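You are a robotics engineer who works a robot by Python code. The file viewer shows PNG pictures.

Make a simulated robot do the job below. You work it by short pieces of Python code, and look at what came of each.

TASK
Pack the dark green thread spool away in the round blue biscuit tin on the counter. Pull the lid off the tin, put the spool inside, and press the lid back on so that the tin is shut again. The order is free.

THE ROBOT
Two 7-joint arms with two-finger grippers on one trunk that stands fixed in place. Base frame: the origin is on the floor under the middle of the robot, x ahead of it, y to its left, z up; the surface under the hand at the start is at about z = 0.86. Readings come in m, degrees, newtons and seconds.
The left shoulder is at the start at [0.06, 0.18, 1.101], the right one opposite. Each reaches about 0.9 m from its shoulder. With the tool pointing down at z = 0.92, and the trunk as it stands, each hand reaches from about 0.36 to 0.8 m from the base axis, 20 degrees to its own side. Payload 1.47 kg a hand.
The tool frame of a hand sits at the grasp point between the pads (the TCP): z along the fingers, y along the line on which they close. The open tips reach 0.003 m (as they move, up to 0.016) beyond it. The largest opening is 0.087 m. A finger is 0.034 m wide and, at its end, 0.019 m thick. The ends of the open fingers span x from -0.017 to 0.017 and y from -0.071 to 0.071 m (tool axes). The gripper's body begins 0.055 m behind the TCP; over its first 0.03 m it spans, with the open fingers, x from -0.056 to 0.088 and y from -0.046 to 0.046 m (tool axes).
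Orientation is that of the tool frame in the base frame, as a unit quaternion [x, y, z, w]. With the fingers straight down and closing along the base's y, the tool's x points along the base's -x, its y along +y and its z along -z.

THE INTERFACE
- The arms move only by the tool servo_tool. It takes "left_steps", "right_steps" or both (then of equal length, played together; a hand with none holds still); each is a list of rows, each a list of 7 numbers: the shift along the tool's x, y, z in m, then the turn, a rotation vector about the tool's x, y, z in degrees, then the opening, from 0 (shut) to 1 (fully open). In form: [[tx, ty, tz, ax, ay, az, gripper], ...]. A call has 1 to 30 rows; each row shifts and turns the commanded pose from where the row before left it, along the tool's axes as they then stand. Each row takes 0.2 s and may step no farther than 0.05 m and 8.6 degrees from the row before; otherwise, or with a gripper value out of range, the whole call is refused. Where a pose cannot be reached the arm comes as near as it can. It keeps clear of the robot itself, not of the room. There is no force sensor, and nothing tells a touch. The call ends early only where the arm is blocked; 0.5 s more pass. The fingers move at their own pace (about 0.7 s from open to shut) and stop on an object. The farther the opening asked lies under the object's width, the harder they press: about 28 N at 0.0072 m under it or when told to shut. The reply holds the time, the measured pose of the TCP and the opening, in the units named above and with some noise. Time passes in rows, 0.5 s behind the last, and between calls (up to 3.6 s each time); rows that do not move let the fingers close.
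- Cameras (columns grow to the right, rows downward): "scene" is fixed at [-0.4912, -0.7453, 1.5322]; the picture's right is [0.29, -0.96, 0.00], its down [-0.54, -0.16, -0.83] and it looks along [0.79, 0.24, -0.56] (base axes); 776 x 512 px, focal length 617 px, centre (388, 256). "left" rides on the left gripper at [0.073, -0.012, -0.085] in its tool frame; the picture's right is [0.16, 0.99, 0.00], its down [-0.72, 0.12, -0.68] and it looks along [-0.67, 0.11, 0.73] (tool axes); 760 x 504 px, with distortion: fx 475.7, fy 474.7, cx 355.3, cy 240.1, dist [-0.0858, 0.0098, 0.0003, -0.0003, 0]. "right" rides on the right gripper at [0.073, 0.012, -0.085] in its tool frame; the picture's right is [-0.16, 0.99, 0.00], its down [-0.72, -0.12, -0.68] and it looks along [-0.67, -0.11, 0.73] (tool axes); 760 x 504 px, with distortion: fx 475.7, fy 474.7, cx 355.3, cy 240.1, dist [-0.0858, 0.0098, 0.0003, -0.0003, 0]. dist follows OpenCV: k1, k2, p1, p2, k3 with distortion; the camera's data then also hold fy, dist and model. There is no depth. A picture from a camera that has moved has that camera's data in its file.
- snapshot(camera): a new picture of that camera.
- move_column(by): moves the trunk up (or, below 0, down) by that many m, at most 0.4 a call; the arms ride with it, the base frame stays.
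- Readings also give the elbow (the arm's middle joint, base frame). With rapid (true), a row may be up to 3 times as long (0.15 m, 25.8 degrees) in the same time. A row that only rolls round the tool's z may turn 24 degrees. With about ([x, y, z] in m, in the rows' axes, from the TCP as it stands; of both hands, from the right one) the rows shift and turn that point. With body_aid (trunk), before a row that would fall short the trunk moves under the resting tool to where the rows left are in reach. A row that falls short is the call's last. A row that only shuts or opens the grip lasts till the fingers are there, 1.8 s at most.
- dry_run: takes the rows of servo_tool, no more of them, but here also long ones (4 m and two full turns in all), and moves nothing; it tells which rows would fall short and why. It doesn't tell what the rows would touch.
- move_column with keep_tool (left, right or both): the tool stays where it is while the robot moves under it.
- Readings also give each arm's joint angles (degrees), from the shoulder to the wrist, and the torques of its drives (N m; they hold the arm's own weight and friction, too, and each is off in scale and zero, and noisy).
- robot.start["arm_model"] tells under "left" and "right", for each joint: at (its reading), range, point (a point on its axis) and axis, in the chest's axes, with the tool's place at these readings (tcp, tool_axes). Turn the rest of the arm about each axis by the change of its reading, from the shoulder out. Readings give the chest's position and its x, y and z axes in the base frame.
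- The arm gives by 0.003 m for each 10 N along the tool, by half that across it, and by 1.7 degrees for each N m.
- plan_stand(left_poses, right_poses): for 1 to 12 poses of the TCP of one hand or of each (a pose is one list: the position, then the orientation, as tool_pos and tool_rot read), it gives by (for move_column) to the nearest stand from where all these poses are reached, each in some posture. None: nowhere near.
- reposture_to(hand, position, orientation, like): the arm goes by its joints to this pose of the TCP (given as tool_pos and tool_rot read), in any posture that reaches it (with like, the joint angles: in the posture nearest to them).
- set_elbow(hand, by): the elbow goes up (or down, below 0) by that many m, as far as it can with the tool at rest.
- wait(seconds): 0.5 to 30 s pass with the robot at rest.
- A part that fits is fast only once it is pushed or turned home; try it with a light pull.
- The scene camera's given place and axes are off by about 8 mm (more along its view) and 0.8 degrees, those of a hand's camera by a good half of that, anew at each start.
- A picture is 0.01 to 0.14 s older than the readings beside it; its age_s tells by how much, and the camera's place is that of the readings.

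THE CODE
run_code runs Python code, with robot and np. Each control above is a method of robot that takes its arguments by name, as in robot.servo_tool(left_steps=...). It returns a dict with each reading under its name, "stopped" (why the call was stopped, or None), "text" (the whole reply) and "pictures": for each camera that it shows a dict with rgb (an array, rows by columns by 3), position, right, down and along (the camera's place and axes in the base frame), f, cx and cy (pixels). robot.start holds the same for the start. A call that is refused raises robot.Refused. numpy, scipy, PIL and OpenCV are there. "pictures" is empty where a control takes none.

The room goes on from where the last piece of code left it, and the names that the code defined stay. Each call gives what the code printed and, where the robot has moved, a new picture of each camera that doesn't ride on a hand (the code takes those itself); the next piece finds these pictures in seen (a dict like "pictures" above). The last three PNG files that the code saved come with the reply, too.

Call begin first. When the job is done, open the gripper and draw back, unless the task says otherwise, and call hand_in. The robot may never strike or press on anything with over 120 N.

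Request:
begin()

```text
The code runs in /workdir/runs/start0.
clock: 0.0
left_tool_pos: [0.4937, -0.0692, 1.2163]
left_tool_rot: [0.0, 1.0, 0.0, 0.0]
left_finger_gap: 0.0872
left_joint angles: [-42.1, 31.8, -6.1, 79.5, -13.0, 81.2, 40.0]
left_joint torques: [-5.35, -15.72, 1.77, -8.06, -0.01, 0.03, 0.02]
left_elbow: [0.2288, 0.1418, 1.4221]
right_tool_pos: [0.2808, -0.4297, 1.2311]
right_tool_rot: [0.0, 1.0, 0.0, 0.0]
right_finger_gap: 0.0869
right_joint angles: [37.5, -19.1, 5.7, 109.9, -15.4, 78.7, -30.3]
right_joint torques: [-1.27, -4.06, 1.48, -7.64, 0.06, 0.03, 0.01]
right_elbow: [-0.006, -0.2518, 1.4549]
trunk travel left (down, up): [-0.1, 0.13]
chest position: [0.0301, -0.0002, 1.1003]
chest axes: [[1.0, 0.0, 0.0], [0.0, 1.0, 0.0], [0.0, 0.0, 1.0]]
at 0 s; pictures: scene
```

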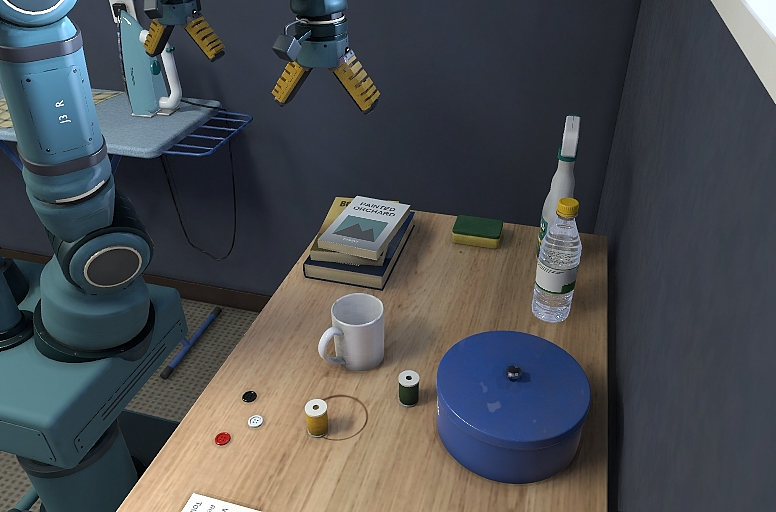

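```python
import numpy as np, json
from PIL import Image
s=robot.start
for k,v in s.items():
    if k not in('pictures',): print(k, v)
p=s['pictures']['scene']
print({k:v for k,v in p.items() if k!='rgb'})
Image.fromarray(p['rgb']).resize((1552,1024),Image.LANCZOS).save('scene.png')
for c in ['left','right']:
    r=robot.snapshot(camera=c)
    q=r['pictures'][c]
    print({k:v for k,v in q.items() if k!='rgb'})
    Image.fromarray(q['rgb']).save(c+'.png')
```

```text
stopped None
text clock: 0.0
left_tool_pos: [0.4937, -0.0692, 1.2163]
left_tool_rot: [0.0, 1.0, 0.0, 0.0]
left_finger_gap: 0.0872
left_joint angles: [-42.1, 31.8, -6.1, 79.5, -13.0, 81.2, 40.0]
left_joint torques: [-5.35, -15.72, 1.77, -8.06, -0.01, 0.03, 0.02]
left_elbow: [0.2288, 0.1418, 1.4221]
right_tool_pos: [0.2808, -0.4297, 1.2311]
right_tool_rot: [0.0, 1.0, 0.0, 0.0]
right_finger_gap: 0.0869
right_joint angles: [37.5, -19.1, 5.7, 109.9, -15.4, 78.7, -30.3]
right_joint torques: [-1.27, -4.06, 1.48, -7.64, 0.06, 0.03, 0.01]
right_elbow: [-0.006, -0.2518, 1.4549]
trunk travel left (down, up): [-0.1, 0.13]
chest position: [0.0301, -0.0002, 1.1003]
chest axes: [[1.0, 0.0, 0.0], [0.0, 1.0, 0.0], [0.0, 0.0, 1.0]]
clock 0.0
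left_tool_pos [0.4937, -0.0692, 1.2163]
left_tool_rot [0.0, 1.0, 0.0, 0.0]
left_finger_gap 0.0872
left_joint angles [-42.1, 31.8, -6.1, 79.5, -13.0, 81.2, 40.0]
left_joint torques [-5.35, -15.72, 1.77, -8.06, -0.01, 0.03, 0.02]
left_elbow [0.2288, 0.1418, 1.4221]
right_tool_pos [0.2808, -0.4297, 1.2311]
right_tool_rot [0.0, 1.0, 0.0, 0.0]
right_finger_gap 0.0869
right_joint angles [37.5, -19.1, 5.7, 109.9, -15.4, 78.7, -30.3]
right_joint torques [-1.27, -4.06, 1.48, -7.64, 0.06, 0.03, 0.01]
right_elbow [-0.006, -0.2518, 1.4549]
trunk travel left (down, up) [-0.1, 0.13]
chest position [0.0301, -0.0002, 1.1003]
chest axes [[1.0, 0.0, 0.0], [0.0, 1.0, 0.0], [0.0, 0.0, 1.0]]
arm_model {'left': {'at': [-42.09, 31.82, -6.06, 79.55, -12.95, 81.17, 40.0], 'range': [[-129.0, 129.0], [-84.0, 118.0], [-147.0, 147.0], [2.0, 147.0], [-164.0, 164.0], [-115.0, 115.0], [-172.0, 172.0]], 'point': [[0.03, 0.1229, -0.1556], [0.03, 0.1797, 0.0], [0.0727, 0.1753, 0.1004], [0.1986, 0.141, 0.3225], [0.2897, 0.0755, 0.3422], [0.4627, -0.0696, 0.3072], [0.4627, -0.0696, 0.2372]], 'axis': [[0.0, 0.3429, 0.9394], [0.6703, 0.6971, -0.2545], [-0.3912, 0.0406, -0.9194], [0.6, 0.7687, -0.2214], [-0.7572, 0.635, 0.1529], [0.6426, 0.7662, 0.0001], [-0.0005, 0.0003, 1.0]], 'slides': [False, False, False, False, False, False, False], 'tcp': [0.4628, -0.0696, 0.1148], 'tool_axes': [[-1.0, -0.0002, -0.0005], [-0.0002, 1.0, -0.0003], [0.0005, -0.0003, -1.0]]}, 'right': {'at': [37.49, -19.13, 5.73, 109.89, -15.35, 78.69, -30.25], 'range': [[-129.0, 129.0], [-84.0, 118.0], [-147.0, 147.0], [2.0, 147.0], [-164.0, 164.0], [-115.0, 115.0], [-172.0, 172.0]], 'point': [[0.03, -0.1229, -0.1556], [0.03, -0.1797, 0.0], [0.0016, -0.1946, 0.1044], [-0.0344, -0.251, 0.3531], [0.0578, -0.3163, 0.3675], [0.2513, -0.4292, 0.3227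], [0.2513, -0.4292, 0.2527]], 'axis': [[0.0, 0.3429, -0.9394], [0.6086, 0.7454, 0.2721], [-0.2601, -0.1366, 0.9559], [0.5307, 0.8068, 0.2597], [0.847, -0.4941, -0.196], [0.5039, 0.8638, 0.0001], [0.0, 0.0001, -1.0]], 'slides': [False, False, False, False, False, False, False], 'tcp': [0.2513, -0.4292, 0.1303], 'tool_axes': [[-1.0, 0.0001, 0.0], [0.0001, 1.0, 0.0001], [0.0, 0.0001, -1.0]]}}
{'position': array([-0.4912, -0.7453,  1.5322]), 'right': array([ 0.2851, -0.9585,  0.    ]), 'down': array([-0.5376, -0.1599, -0.8279]), 'along': array([ 0.7936,  0.236 , -0.5608]), 'f': 616.7, 'cx': 388.0, 'cy': 256.0, 'age_s': 0.02}
{'position': array([ 0.4205, -0.0807,  1.3   ]), 'right': array([-1.575e-01,  9.875e-01, -8.000e-04]), 'down': array([0.7236, 0.1158, 0.6804]), 'along': array([ 0.672 ,  0.1066, -0.7328]), 'f': 475.7, 'cx': 355.3, 'cy': 240.1, 'fy': 474.7, 'dist': array([-0.0858,  0.0098,  0.0003, -0.0003,  0.    ]), 'model': 'radial', 'age_s': 0.051}
{'position': array([ 0.2079, -0.4159,  1.3158]), 'right': array([1.563e-01, 9.877e-01, 4.000e-04]), 'down': array([ 0.7242, -0.1148,  0.6799]), 'along': array([ 0.6717, -0.106 , -0.7332]), 'f': 475.7, 'cx': 355.3, 'cy': 240.1, 'fy': 474.7, 'dist': array([-0.0858,  0.0098,  0.0003, -0.0003,  0.    ]), 'model': 'radial', 'age_s': 0.034}
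at 0 s; pictures: scene.png, left.png, right.png
```

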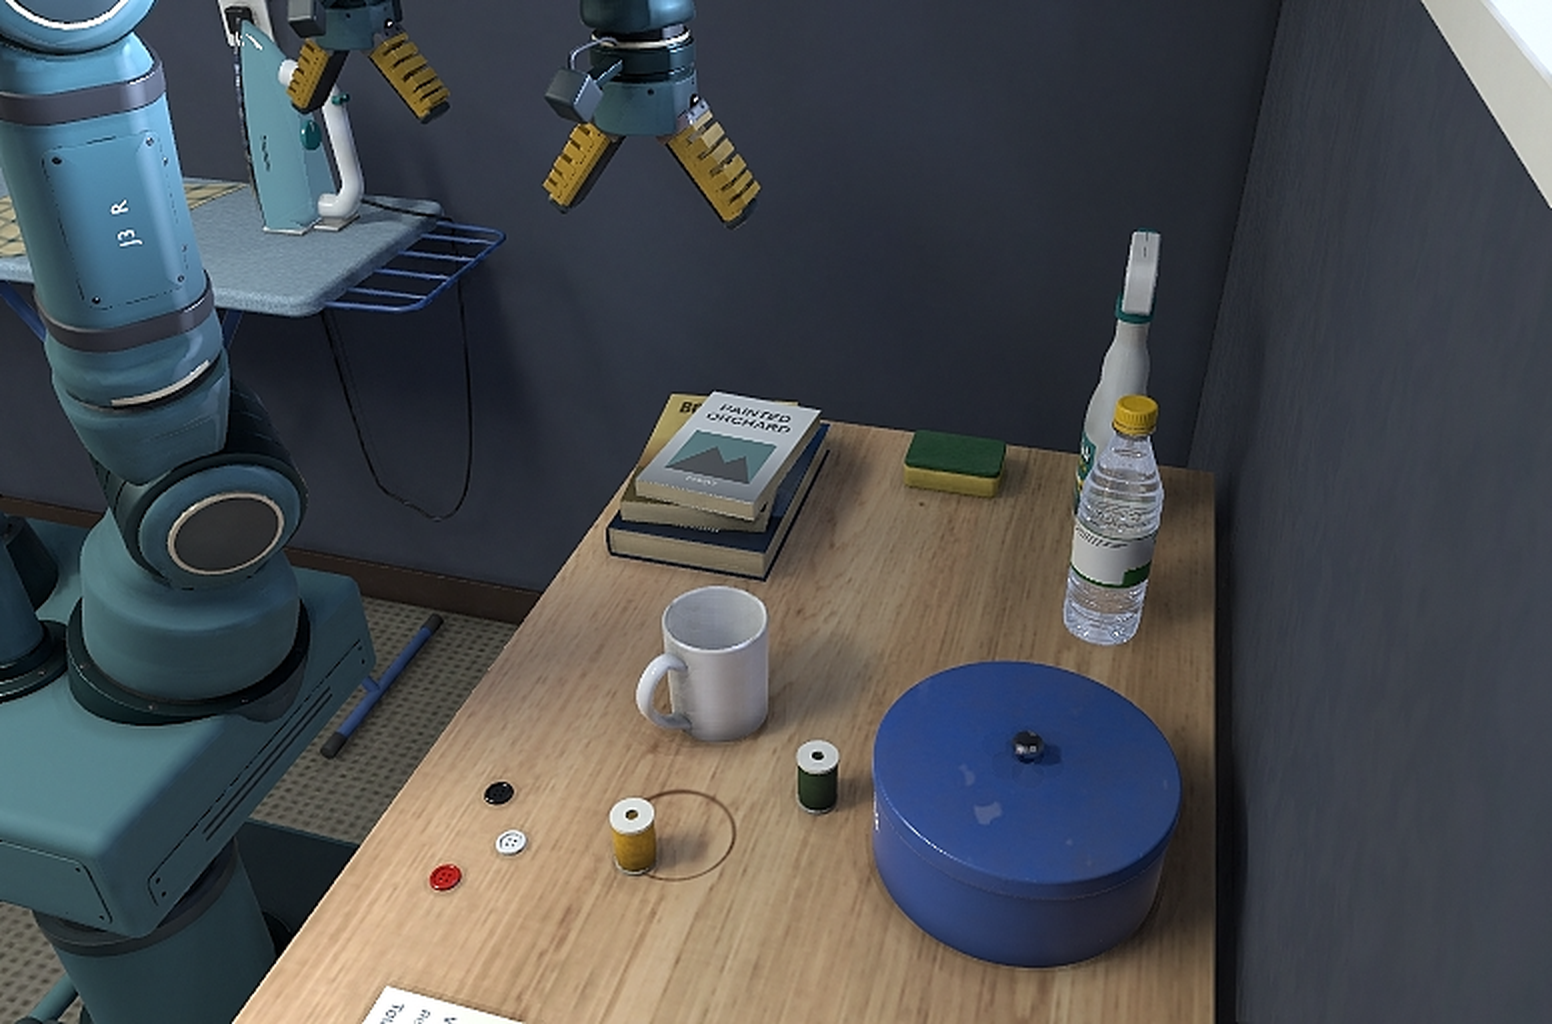

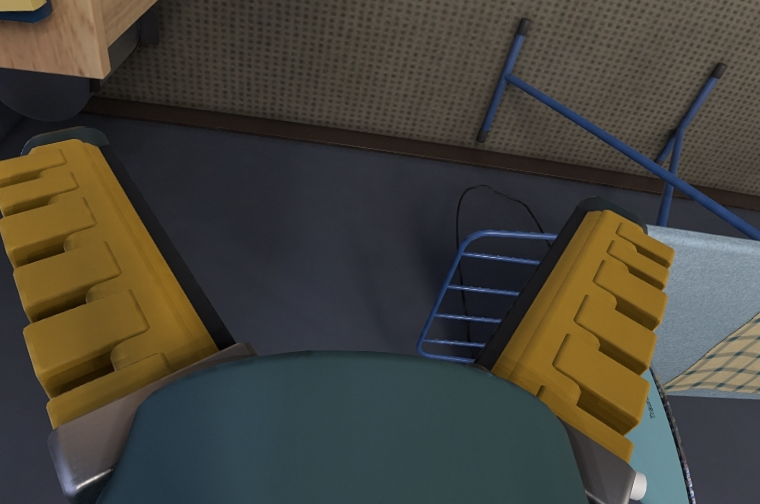

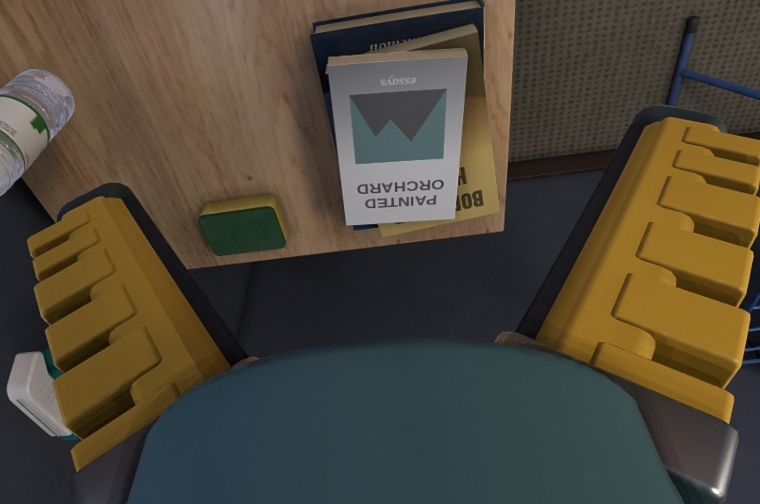

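```python
import cv2
from scipy.spatial.transform import Rotation as R
np.set_printoptions(precision=4,suppress=True)
def ray(p,u,v):
    if 'dist' in p:
        K=np.array([[p['f'],0,p['cx']],[0,p['fy'],p['cy']],[0,0,1]])
        x,y=cv2.undistortPoints(np.array([[[u,v]]],float),K,np.array(p['dist']))[0,0]
    else:
        x=(u-p['cx'])/p['f'];y=(v-p['cy'])/p['f']
    d=p['along']+x*p['right']+y*p['down']
    return np.array(p['position']),d/np.linalg.norm(d)
def onz(p,u,v,z):
    o,d=ray(p,u,v); return o+d*(z-o[2])/d[2]
def proj(p,P):
    P=np.atleast_2d(P)-p['position']
    c=np.stack([P@p['right'],P@p['down'],P@p['along']],1)
    x=c[:,0]/c[:,2];y=c[:,1]/c[:,2]
    if 'dist' in p:
        k1,k2,p1,p2,k3=p['dist'];r2=x*x+y*y;g=1+k1*r2+k2*r2**2+k3*r2**3
        x,y=x*g+2*p1*x*y+p2*(r2+2*x*x),y*g+p1*(r2+2*y*y)+2*p2*x*y
        return np.stack([p['cx']+p['f']*x,p['cy']+p['fy']*y],1)
    return np.stack([p['cx']+p['f']*x,p['cy']+p['f']*y],1)
S0=s['pictures']['scene']
for n,(u,v,z) in dict(gbase=(408.5,401,.86),gtop=(408.5,378,.90),ybase=(317,431,.86),mug=(359,357,.86),tinfront=(510,483,.86),tinl=(437,385,.95),tinr=(591,395,.95),knob=(514,373,.97),bottle=(551,311,.86),c1=(607,235,.86),c2=(608,511,.86),c3=(117,511,.86),c4=(305,255,.86),books=(383,288,.86),books2=(304,277,.86),paper=(193,493,.86),bb=(249,396,.86),rb=(222,439,.86)).items():
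    print(n,onz(S0,u,v,z))
```

```text
gbase [ 0.1109 -0.5971  0.86  ]
gtop [ 0.1167 -0.5948  0.9   ]
ybase [ 0.0226 -0.491   0.86  ]
mug [ 0.1769 -0.4993  0.86  ]
tinfront [ 0.0152 -0.755   0.86  ]
tinl [ 0.0671 -0.645   0.95  ]
tinr [ 0.1057 -0.8353  0.95  ]
knob [ 0.0961 -0.7376  0.97  ]
bottle [ 0.3784 -0.7788  0.86  ]
c1 [ 0.6613 -0.8702  0.86  ]
c2 [ 0.0097 -0.8734  0.86  ]
c3 [-0.1592 -0.3054  0.86  ]
c4 [ 0.4173 -0.3064  0.86  ]
books [ 0.3587 -0.4831  0.86  ]
books2 [ 0.3493 -0.3332  0.86  ]
paper [-0.1112 -0.38    0.86  ]
bb [ 0.054  -0.3721  0.86  ]
rb [-0.0267 -0.3731  0.86  ]
at 0 s; pictures: none, as the robot has not moved
```

```python
last=dict(s)
def upd(r):
    global last
    for k,v in r.items():
        if k not in('pictures','text'): last[k]=v
    return r
def pose(h):
    return np.array(last[h+'_tool_pos'],float),R.from_quat(last[h+'_tool_rot'])
cmd={h:pose(h) for h in('left','right')}
grip={'left':1.0,'right':1.0}
def Rdown(yaw):  # yaw deg about base z from start orientation
    return R.from_euler('z',yaw,degrees=True)*R.from_quat([0,1,0,0])
def mkrows(p0,r0,p1,r1,g,step=0.03,ang=6,n=None):
    d=np.array(p1)-p0; rv=(r0.inv()*r1).as_rotvec()
    if n is None: n=max(1,int(np.ceil(np.linalg.norm(d)/step-1e-9)),int(np.ceil(np.degrees(np.linalg.norm(rv))/ang-1e-9)))
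    rows=[];rc=r0
    for i in range(n):
        t=rc.inv().apply(d/n)
        rows.append([*map(float,t),*map(float,np.degrees(rv/n)),float(g)])
        rc=rc*R.from_rotvec(rv/n)
    return rows
def show(h='right'):
    p,r=pose(h)
    print(h,'t',last['clock'],'pos',p,'cmd',cmd[h][0],'rot err',np.degrees((r*cmd[h][1].inv()).as_rotvec()).round(2),'gap',last[h+'_finger_gap'],'\n  q',last[h+'_joint angles'],'tau',last[h+'_joint torques'],'elbow',last[h+'_elbow'],'chest',last['chest position'])
def move(h,p1=None,r1=None,g=None,step=0.03,ang=6,n=None,quiet=False,**kw):
    p0,r0=cmd[h]
    p1=p0 if p1 is None else np.array(p1,float); r1=r0 if r1 is None else r1
    if g is not None: grip[h]=g
    rows=mkrows(p0,r0,p1,r1,grip[h],step,ang,n)
    for i in range(0,len(rows),30):
        r=upd(robot.servo_tool(**{h+'_steps':rows[i:i+30]},**kw))
        if r['stopped']:
            print('STOPPED',r['stopped']);print(r['text']);cmd[h]=pose(h);show(h);return r
    cmd[h]=(p1,r1)
    if not quiet: show(h)
    return r
def dry(h,p1,r1,p0=None,r0=None):
    if p0 is None: p0,r0=cmd[h]
    rows=mkrows(p0,r0,p1,r1,grip[h],0.05,8)
    r=robot.dry_run(**{h+'_steps':rows}); print(r['text']); return r
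pics={}
def snap(c,name,scale=1):
    r=upd(robot.snapshot(camera=c)); q=r['pictures'][c]; pics[name]=q
    im=Image.fromarray(q['rgb'])
    if scale!=1: im=im.resize((int(im.width*scale),int(im.height*scale)),Image.LANCZOS)
    im.save(name+'.png'); return q
dry('right',[0.09,-0.60,1.17],Rdown(-90))
```

```text
every row is in reach
at 0 s; pictures: scene
```

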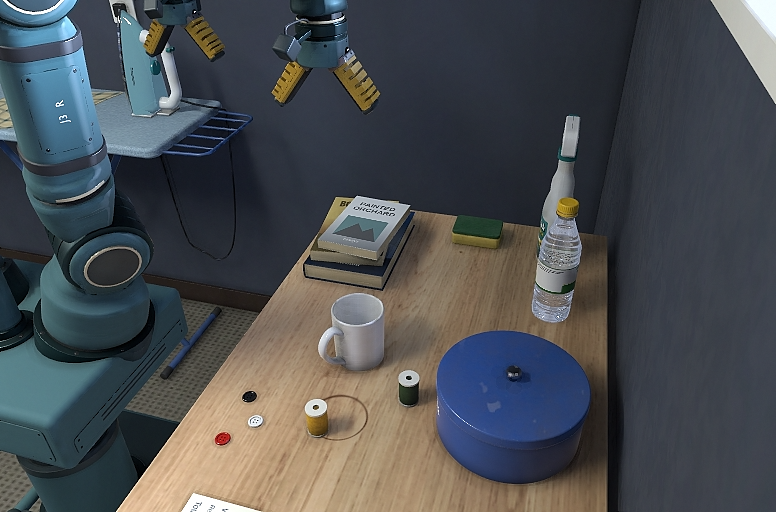

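```python
move('right',[0.10,-0.53,1.15],Rdown(-90))
snap('right','v1',2)
```

```text
right t 3.5 pos [ 0.101  -0.5293  1.1482] cmd [ 0.1  -0.53  1.15] rot err [ 0.4  -0.24  0.08] gap 0.0869 
  q [62.9, -20.4, -12.6, 117.6, -10.1, 63.4, 17.3] tau [-0.25, -4.6, 0.51, -7.31, -0.02, 0.01, -0.01] elbow [0.0112, -0.2285, 1.4591] chest [0.0302, -0.0002, 1.1003]
at 4 s; pictures: scene, v1.png
```

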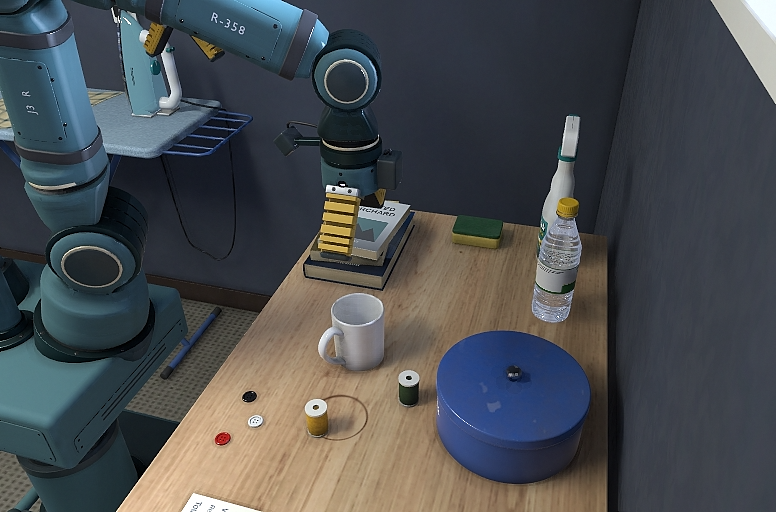

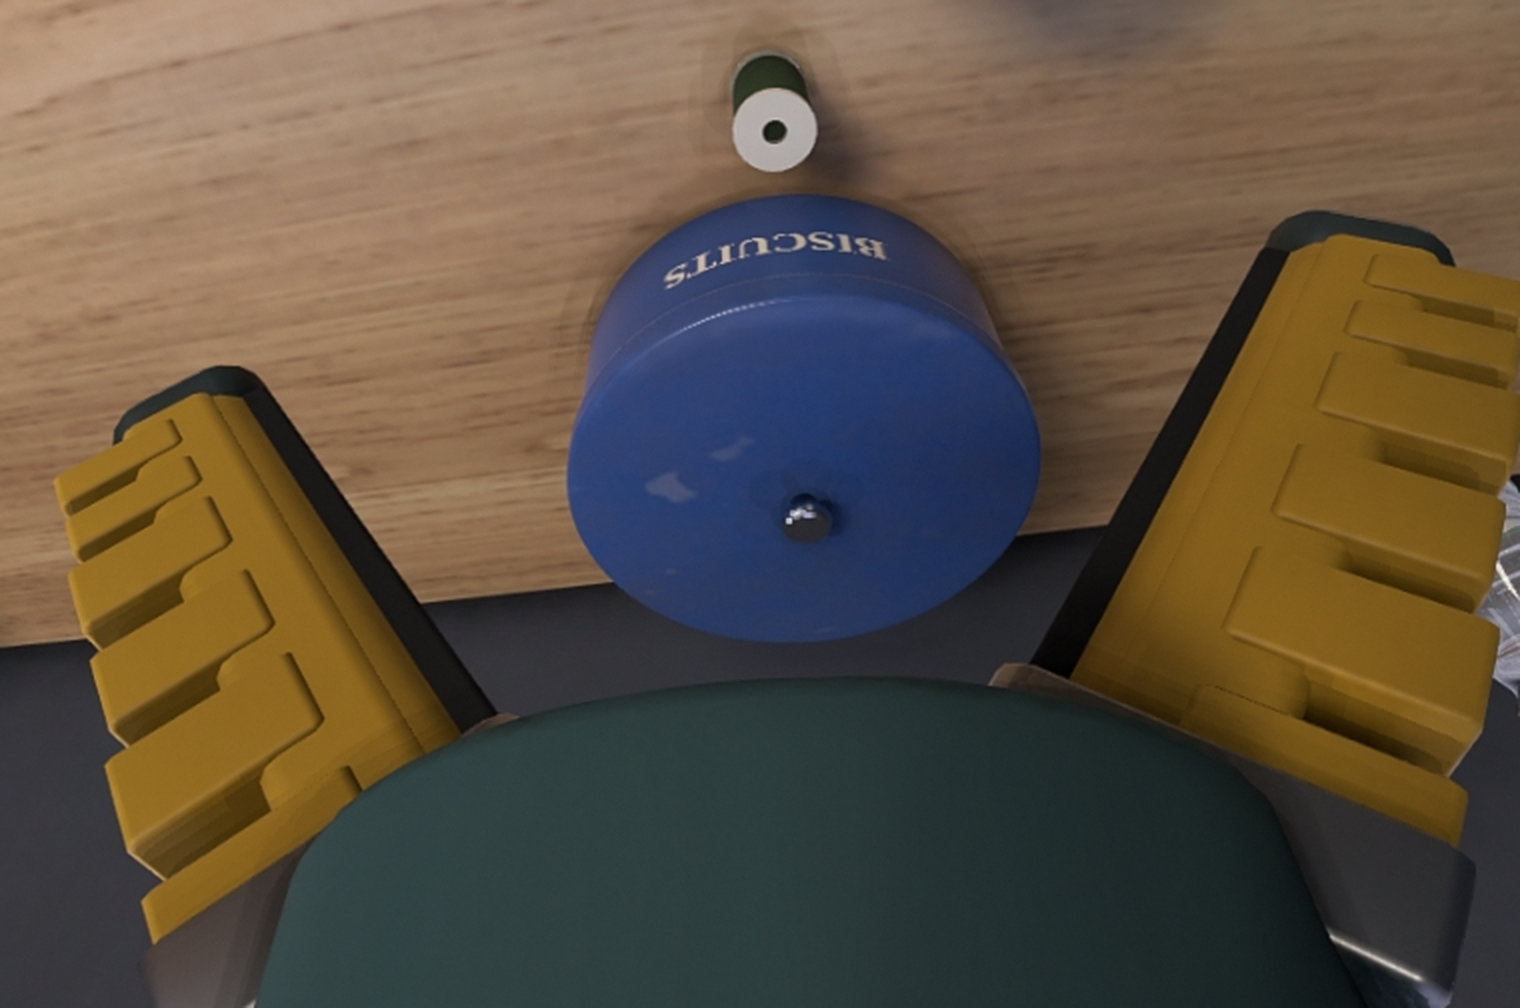

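```python
toolpose={}
toolpose['v1']=pose('right')
def view(name,p,r,scale=2):
    move('right',p,r); upd(robot.wait(seconds=0.5)); snap('right',name,scale); toolpose[name]=pose('right')
view('v2',[0.10,-0.56,1.07],Rdown(-90))
view('v3',[-0.02,-0.56,1.09],Rdown(-40))
view('v4',[0.20,-0.56,1.09],Rdown(-130))
```

```text
right t 4.8 pos [ 0.1015 -0.5583  1.0693] cmd [ 0.1  -0.56  1.07] rot err [ 0.24 -0.08  0.32] gap 0.0869 
  q [62.4, -10.1, -17.5, 120.3, -8.1, 50.0, 13.7] tau [0.03, -6.92, -0.1, -6.71, 0.1, 0.14, 0.0] elbow [0.0341, -0.2859, 1.4504] chest [0.03, 0.0001, 1.1004]
right t 7.5 pos [-0.02   -0.5581  1.0906] cmd [-0.02 -0.56  1.09] rot err [ 0.03 -0.25  0.23] gap 0.0869 
  q [60.4, -13.4, -37.8, 117.4, -6.1, 53.5, -56.4] tau [0.9, -4.99, 0.18, -7.01, 0.01, 0.17, 0.0] elbow [0.0124, -0.2696, 1.453] chest [0.0301, -0.0002, 1.1006]
right t 11.4 pos [ 0.2004 -0.5585  1.0894] cmd [ 0.2  -0.56  1.09] rot err [-0.05  0.1   0.31] gap 0.0869 
  q [64.0, -6.9, -0.4, 114.3, -10.6, 54.8, 70.1] tau [-1.3, -8.09, 0.61, -6.18, 0.18, -0.02, -0.04] elbow [0.0573, -0.3008, 1.4459] chest [0.0301, -0.0001, 1.1006]
at 12 s; pictures: scene, v2.png, v3.png, v4.png
```

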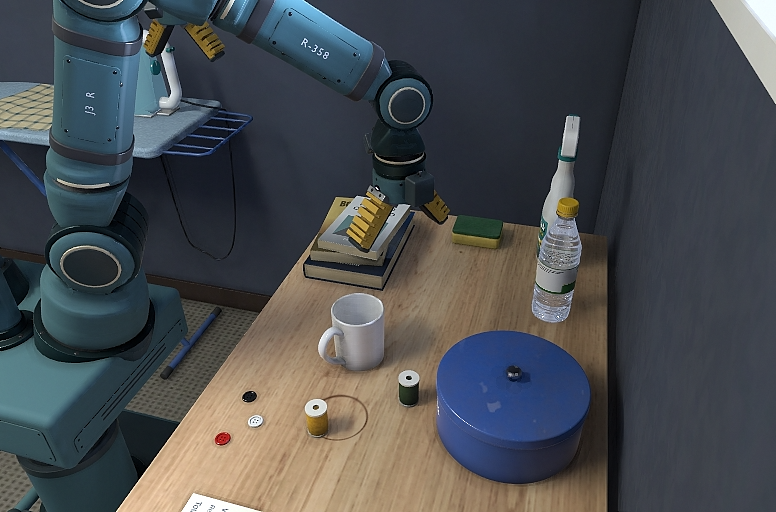

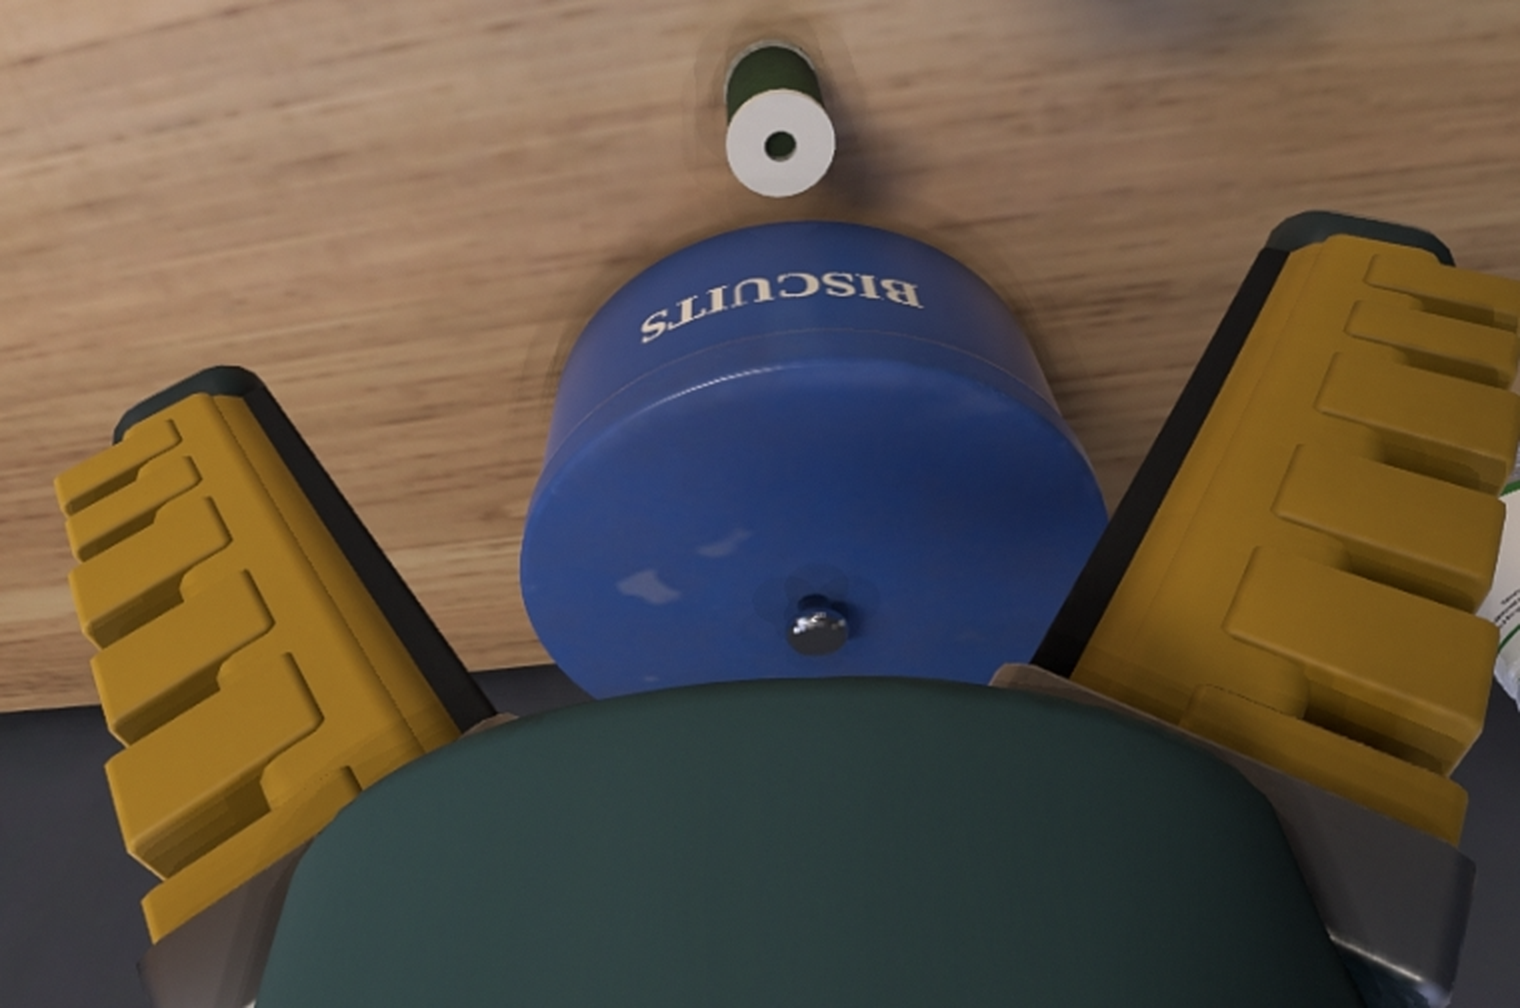

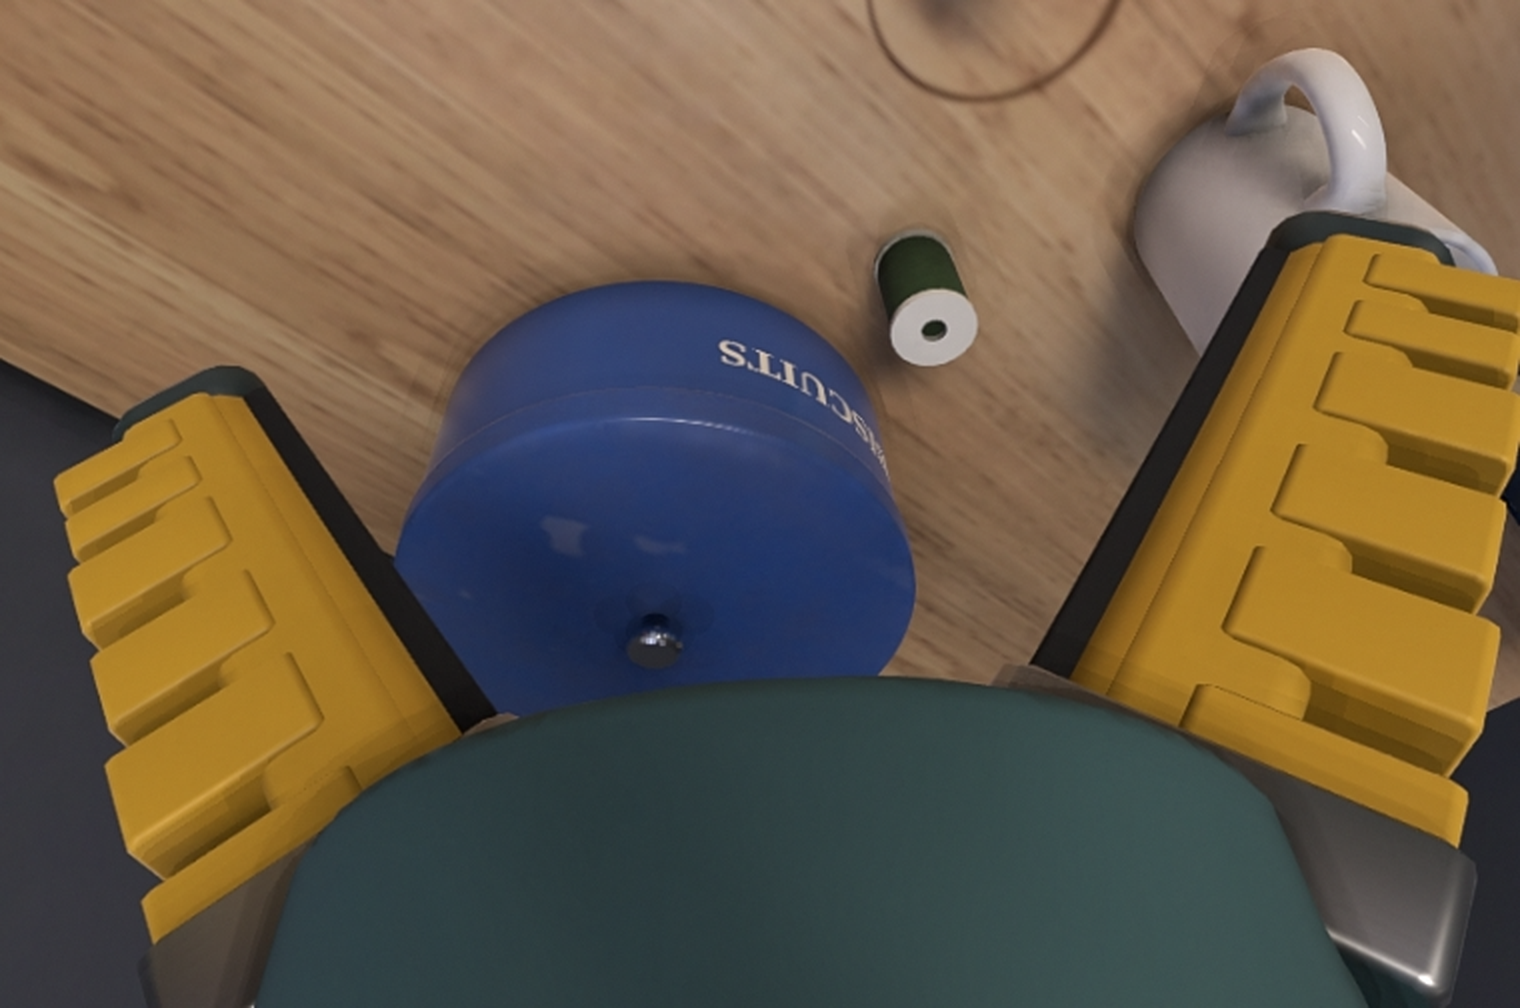

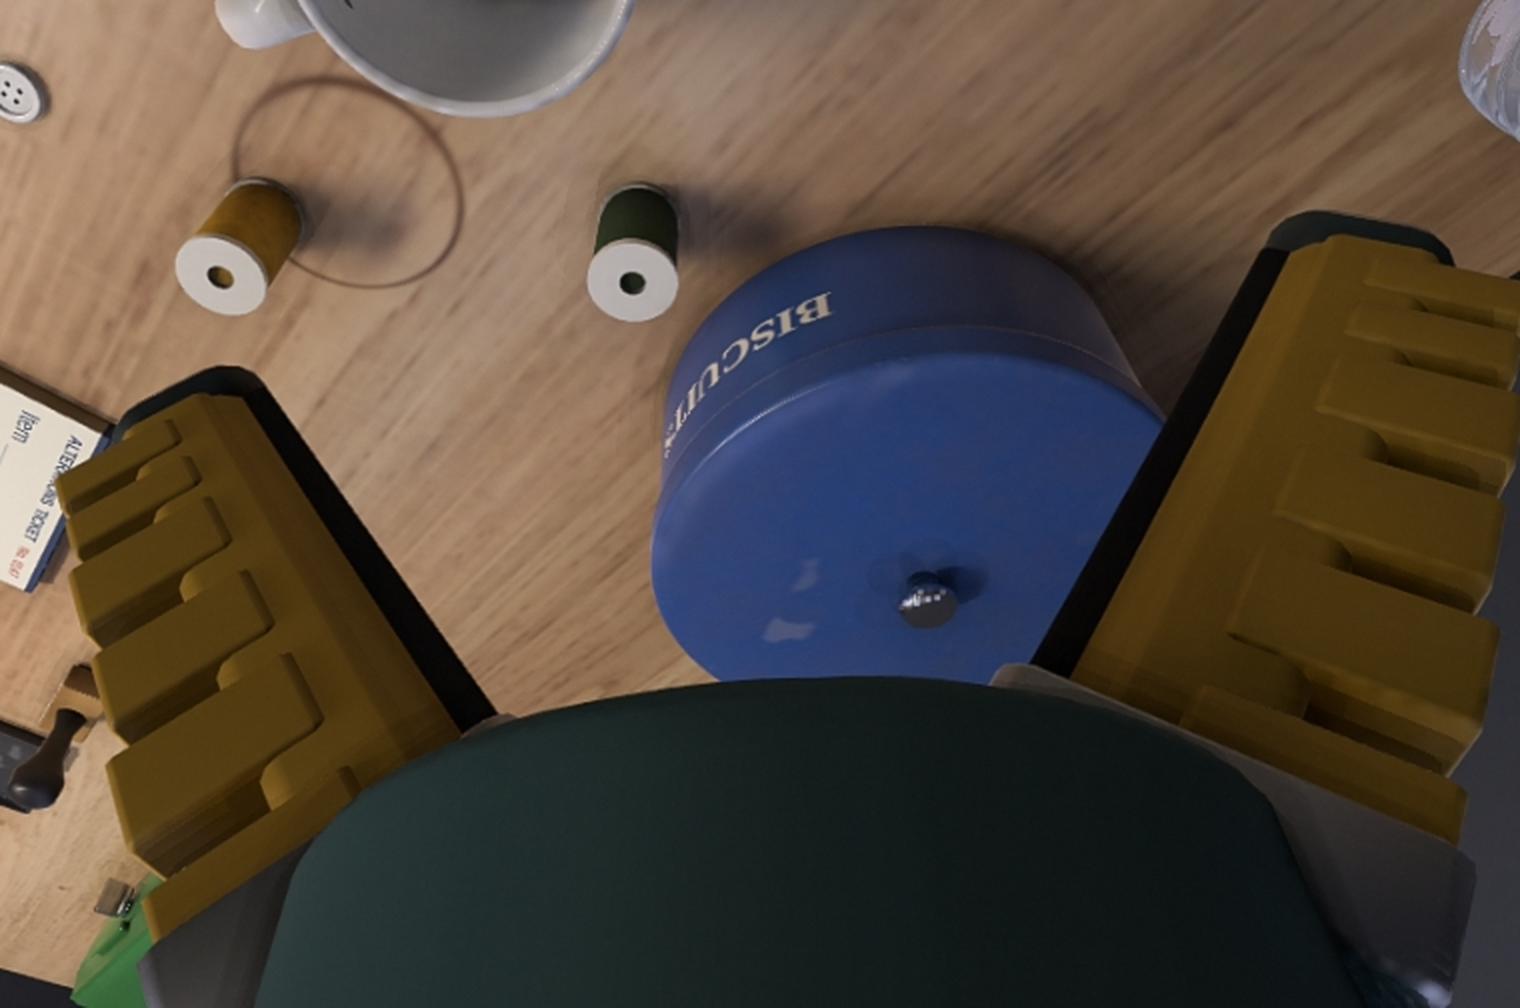

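```python
def Rtilt(yaw,pitch): # pitch about tool y
    return Rdown(yaw)*R.from_euler('y',pitch,degrees=True)
print(Rtilt(-90,30).as_matrix())
view('v5',[0.10,-0.62,1.12],Rtilt(-90,25))
view('v6',[-0.10,-0.60,1.15],Rtilt(-90,20))
view('v7',[-0.08,-0.68,1.10],Rtilt(0,10))
```

```text
[[-0.     1.    -0.   ]
 [ 0.866  0.     0.5  ]
 [ 0.5    0.    -0.866]]
right t 13.9 pos [ 0.1    -0.6189  1.1188] cmd [ 0.1  -0.62  1.12] rot err [ 0.  0. -0.] gap 0.0869 
  q [72.1, 8.1, -14.3, 87.8, 2.3, 89.3, 3.4] tau [-0.58, -10.66, -0.61, -6.83, 0.0, 0.45, 0.07] elbow [0.0764, -0.3829, 1.404] chest [0.0301, -0.0002, 1.1006]
right t 16.2 pos [-0.0997 -0.5975  1.1486] cmd [-0.1  -0.6   1.15] rot err [ 0.03 -0.15 -0.11] gap 0.0869 
  q [87.7, 6.1, -28.3, 87.1, 3.2, 87.6, -26.0] tau [0.73, -10.53, -1.92, -6.59, -0.2, 0.28, 0.06] elbow [0.0476, -0.3717, 1.4133] chest [0.0302, -0.0002, 1.1006]
right t 20.2 pos [-0.0787 -0.679   1.0997] cmd [-0.08 -0.68  1.1 ] rot err [0.01 0.21 0.11] gap 0.0869 
  q [86.2, 7.2, -20.6, 91.2, -2.1, 60.2, -103.8] tau [0.42, -11.51, -1.72, -7.16, -0.22, -0.08, 0.05] elbow [0.0546, -0.3774, 1.4072] chest [0.0301, -0.0005, 1.1006]
at 21 s; pictures: scene, v5.png, v6.png, v7.png
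```

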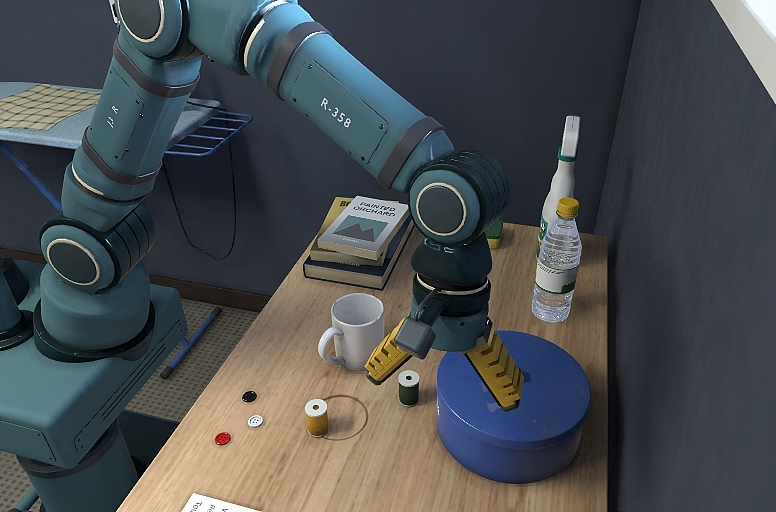

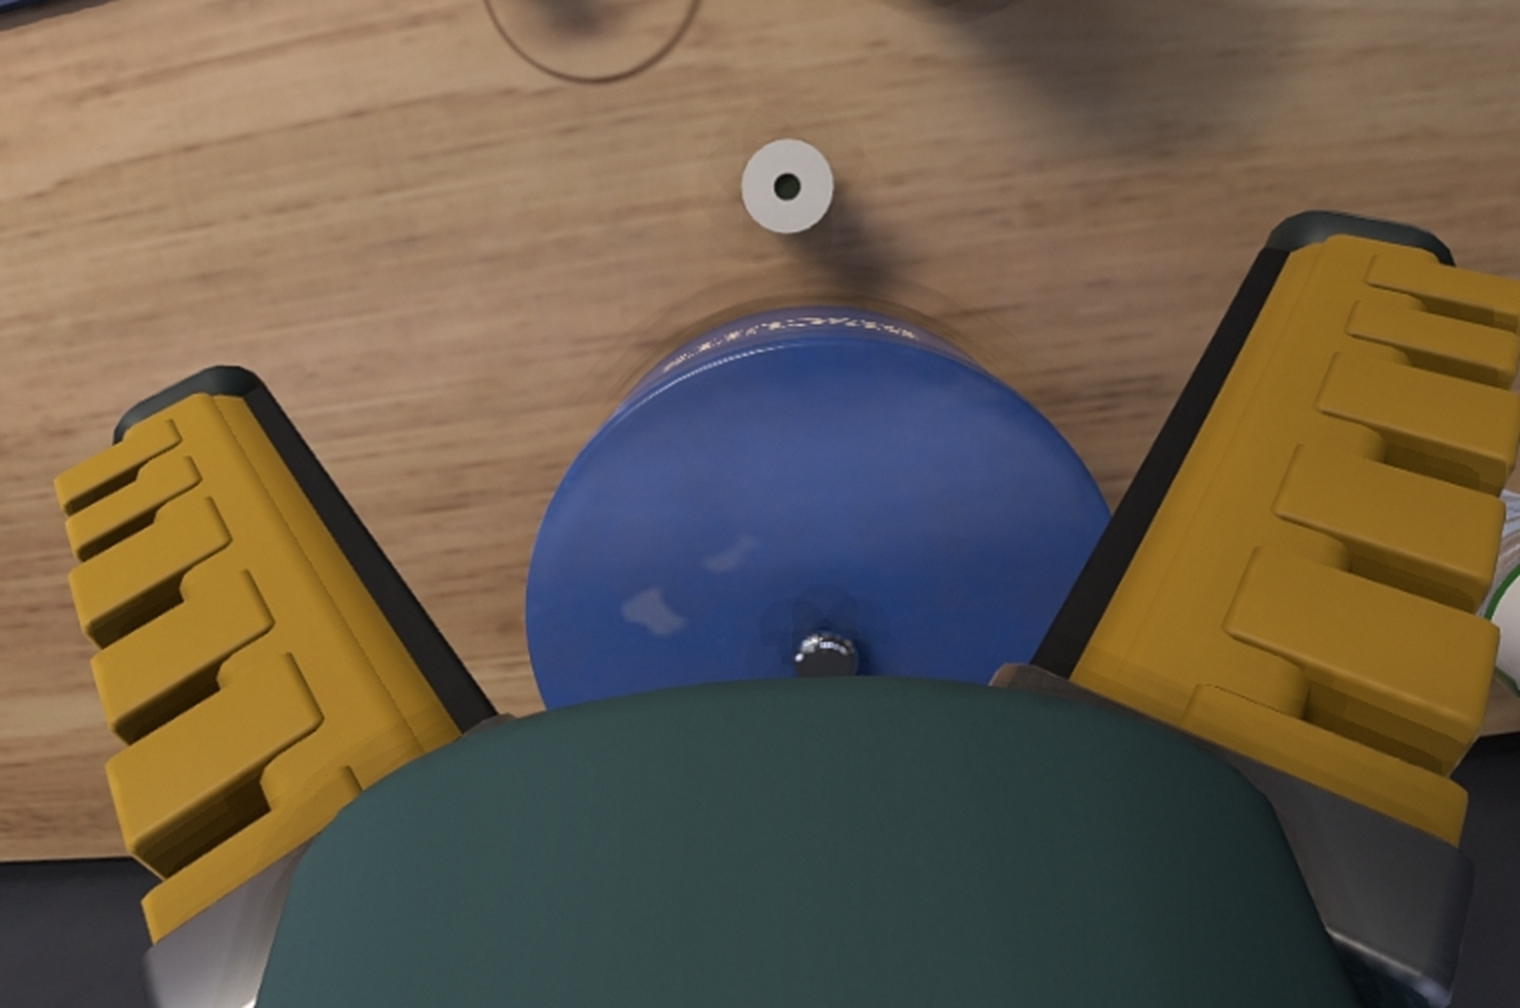

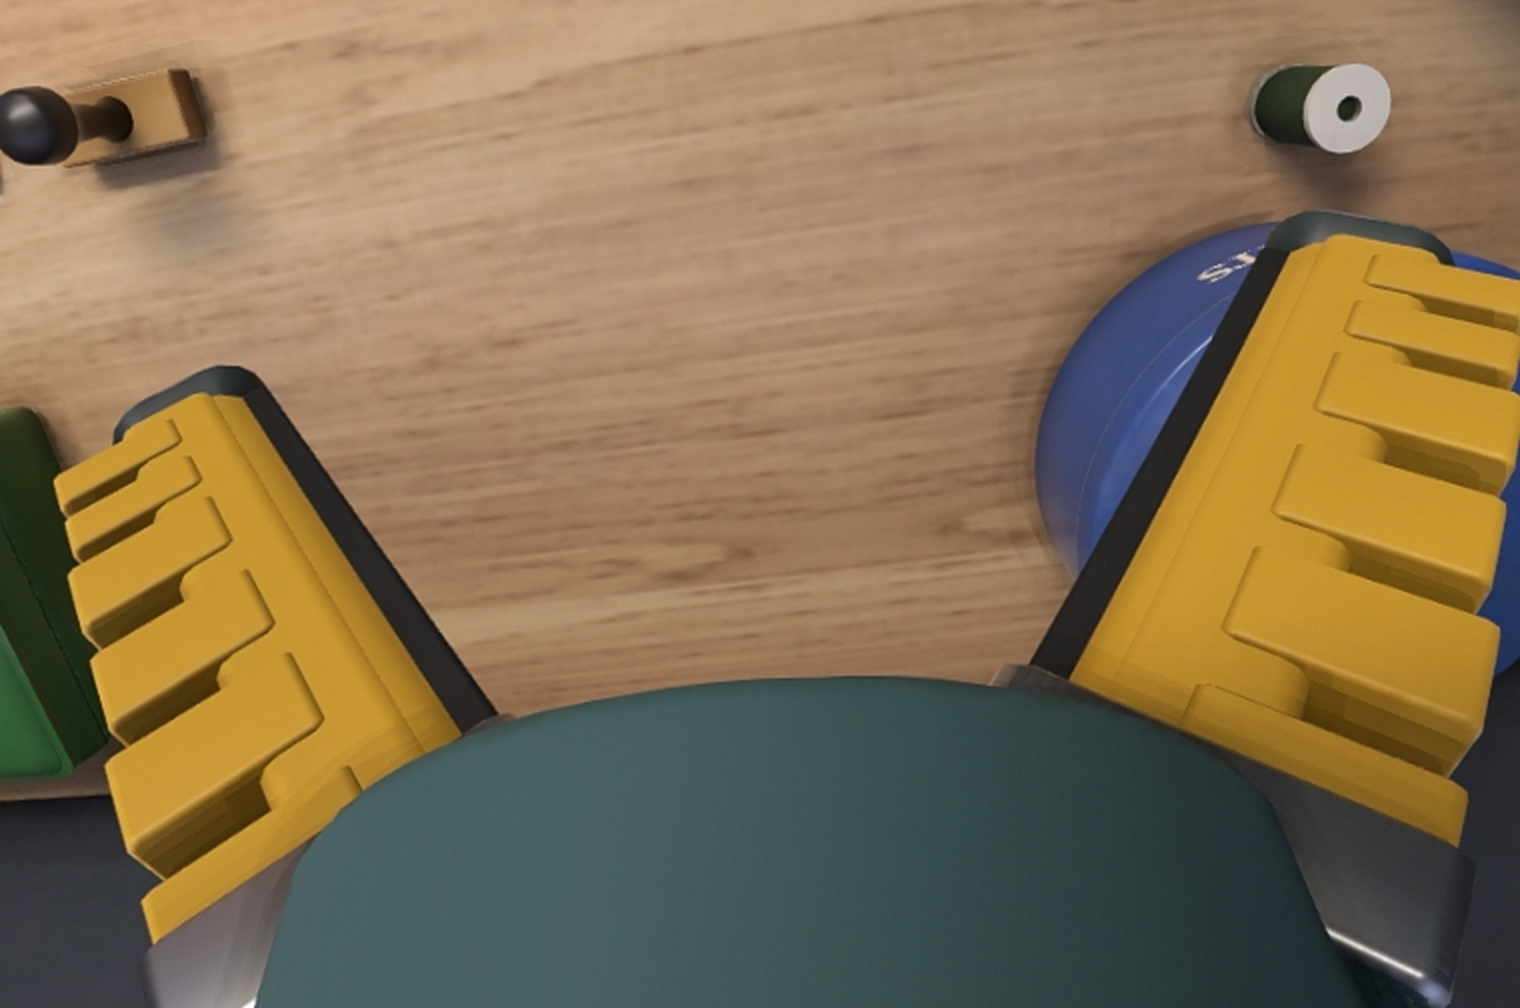

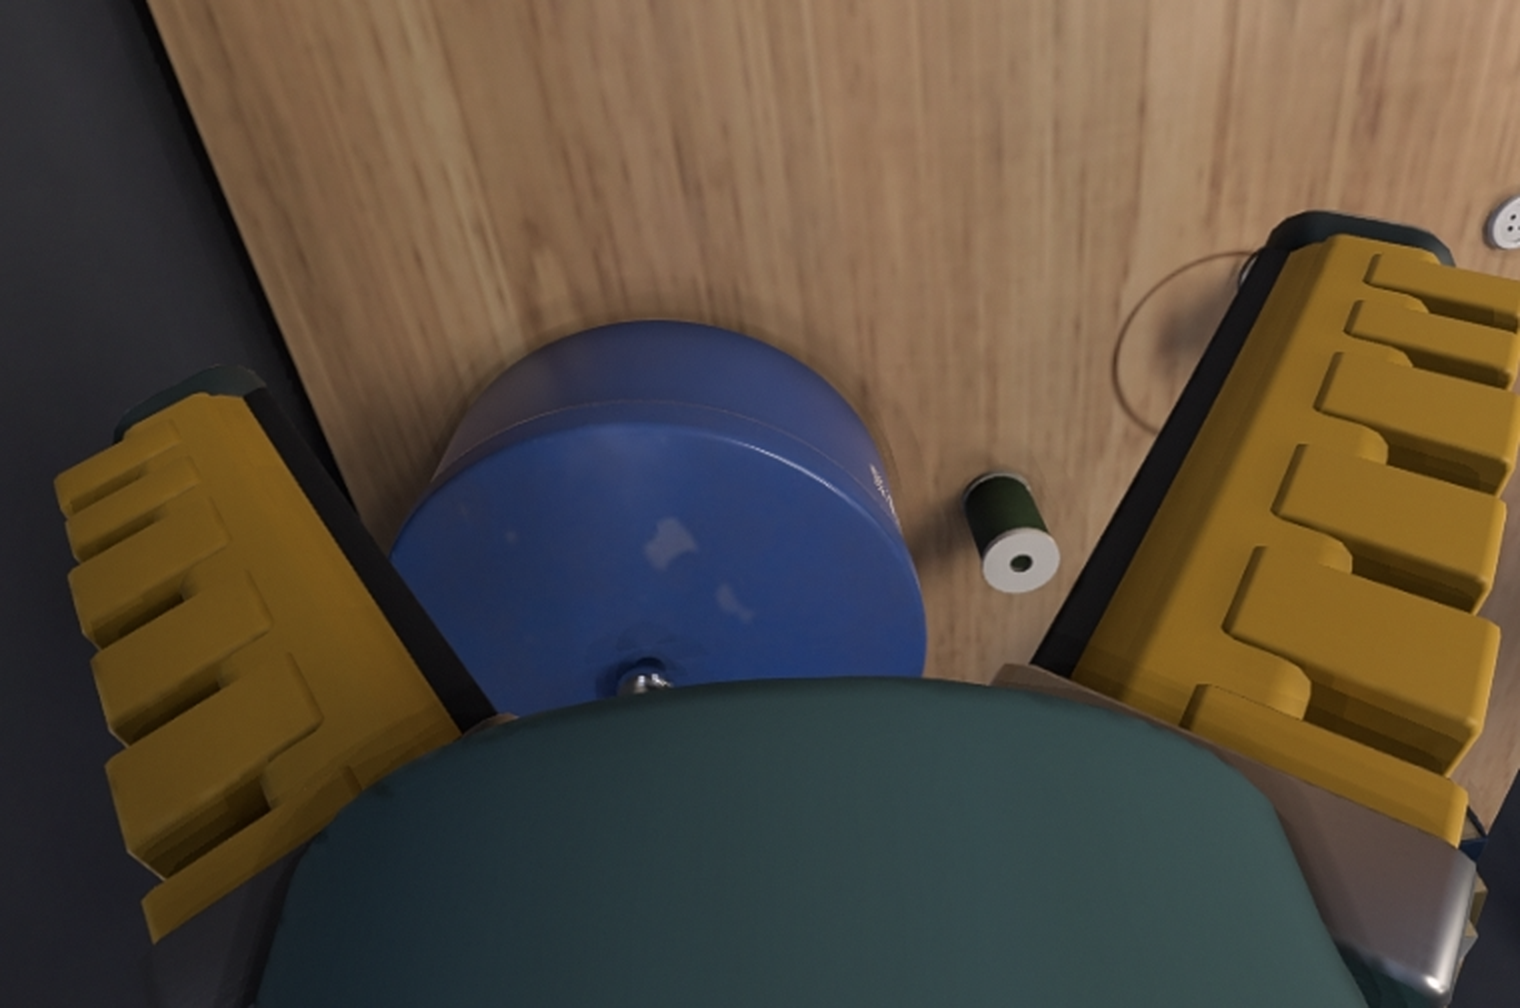

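```python
from scipy.optimize import least_squares
obs={
'spool':{'v1':(775,130.5),'v2':(780.5,144),'v3':(933.5,328.5),'v4':(632,281.5),'v5':(787.5,186),'v6':(1348,107.5),'v7':(1021,561.5)},
'knob':{'v1':(806,520),'v2':(817,630),'v3':(655,644),'v4':(928,603)},
'spot':{'v1':(671,487),'v2':(648,587),'v3':(564,535),'v4':(787,630),'v5':(653,611),'v7':(669,542)},
'spot2':{'v1':(732,449),'v2':(724,544),'v3':(660,545),'v4':(807,574),'v5':(732,555),'v7':(733,601)},
'dot':{'v1':(671,572),'v2':(650,679),'v3':(465,594),'v7':(511,537)},
'B':{'v1':(886,258),'v2':(922,306),'v4':(829,317)},
}
def corr(p,x):
    M=np.stack([p['right'],p['down'],p['along']],1)
    U,_,Vt=np.linalg.svd(M);M=U@Vt
    M2=M@R.from_rotvec(x[3:6]).as_matrix()
    q=dict(p);q['position']=np.array(p['position'])+M@x[:3];q['right'],q['down'],q['along']=M2.T
    return q
def tri(rays):
    A=np.zeros((3,3));b=np.zeros(3)
    for o,d in rays:
        M=np.eye(3)-np.outer(d,d);A+=M;b+=M@o
    return np.linalg.solve(A,b)
h2=lambda uv:np.array(uv)/2-0.25
names=list(obs)
P0=[tri([ray(pics[v],*h2(uv)) for v,uv in obs[n].items()]) for n in names]
for n,P in zip(names,P0): print(n,P,[ (proj(pics[v],P)[0]-h2(uv)).round(1) for v,uv in obs[n].items()])
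def res(x):
    out=[]
    for i,n in enumerate(names):
        for v,uv in obs[n].items():
            out+=list((proj(corr(pics[v],x),x[6+3*i:9+3*i])[0]-h2(uv))/0.7)
    return np.r_[out,x[:3]/0.003,x[3:6]/0.006]
sol=least_squares(res,np.r_[np.zeros(6),np.concatenate(P0)])
X=sol.x[:6];print(X[:3],np.degrees(X[3:]),np.sqrt(np.mean(sol.fun**2)))
sd=np.sqrt(np.diag(np.linalg.inv(sol.jac.T@sol.jac)))
for i,n in enumerate(names): print(n,sol.x[6+3*i:9+3*i],sd[6+3*i:9+3*i])
```

```text
spool [ 0.1136 -0.5932  0.8979] [array([-1.1, -1.1]), array([-3. , -0.9]), array([0.3, 1.9]), array([-5.2, -4.7]), array([-1.2, -0.8]), array([-3. ,  2.2]), array([-5.1,  6. ])]
knob [ 0.1083 -0.7402  0.9534] [array([0.4, 1.4]), array([-1. , -0.1]), array([-0.3,  1.6]), array([-1.5, -2.8])]
spot [ 0.0528 -0.722   0.9414] [array([-1.,  0.]), array([-1.7, -1.1]), array([ 1.2, -0.1]), array([-3.3, -3.3]), array([-0.9,  0. ]), array([-5.9,  6. ])]
spot2 [ 0.0815 -0.7043  0.9418] [array([-0.7, -0.6]), array([-1.7, -1.5]), array([-0.1,  0.4]), array([-3.4, -3.3]), array([-1.5, -0.8]), array([-5.6,  6.4])]
dot [ 0.0428 -0.7733  0.9411] [array([-1.4, -0.9]), array([-1.9, -1.9]), array([ 1.5, -0.9]), array([-3.8,  4.6])]
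B [ 0.1515 -0.6489  0.9076] [array([0.9, 2. ]), array([-1.2,  2.6]), array([-2.6, -4. ])]
[-0.0069  0.0028  0.0036] [0.0208 0.3505 0.6093] 1.0691986845812897
spool [ 0.1097 -0.5966  0.9012] [0.0004 0.0004 0.0008]
knob [ 0.1025 -0.7394  0.9568] [0.0003 0.0007 0.0009]
spot [ 0.0485 -0.7224  0.9448] [0.0003 0.0003 0.0009]
spot2 [ 0.0768 -0.7054  0.9451] [0.0003 0.0003 0.0008]
dot [ 0.0389 -0.7738  0.9445] [0.0004 0.0005 0.001 ]
B [ 0.1461 -0.6489  0.9117] [0.0004 0.0007 0.0013]
at 21 s; pictures: none, as the robot has not moved
```

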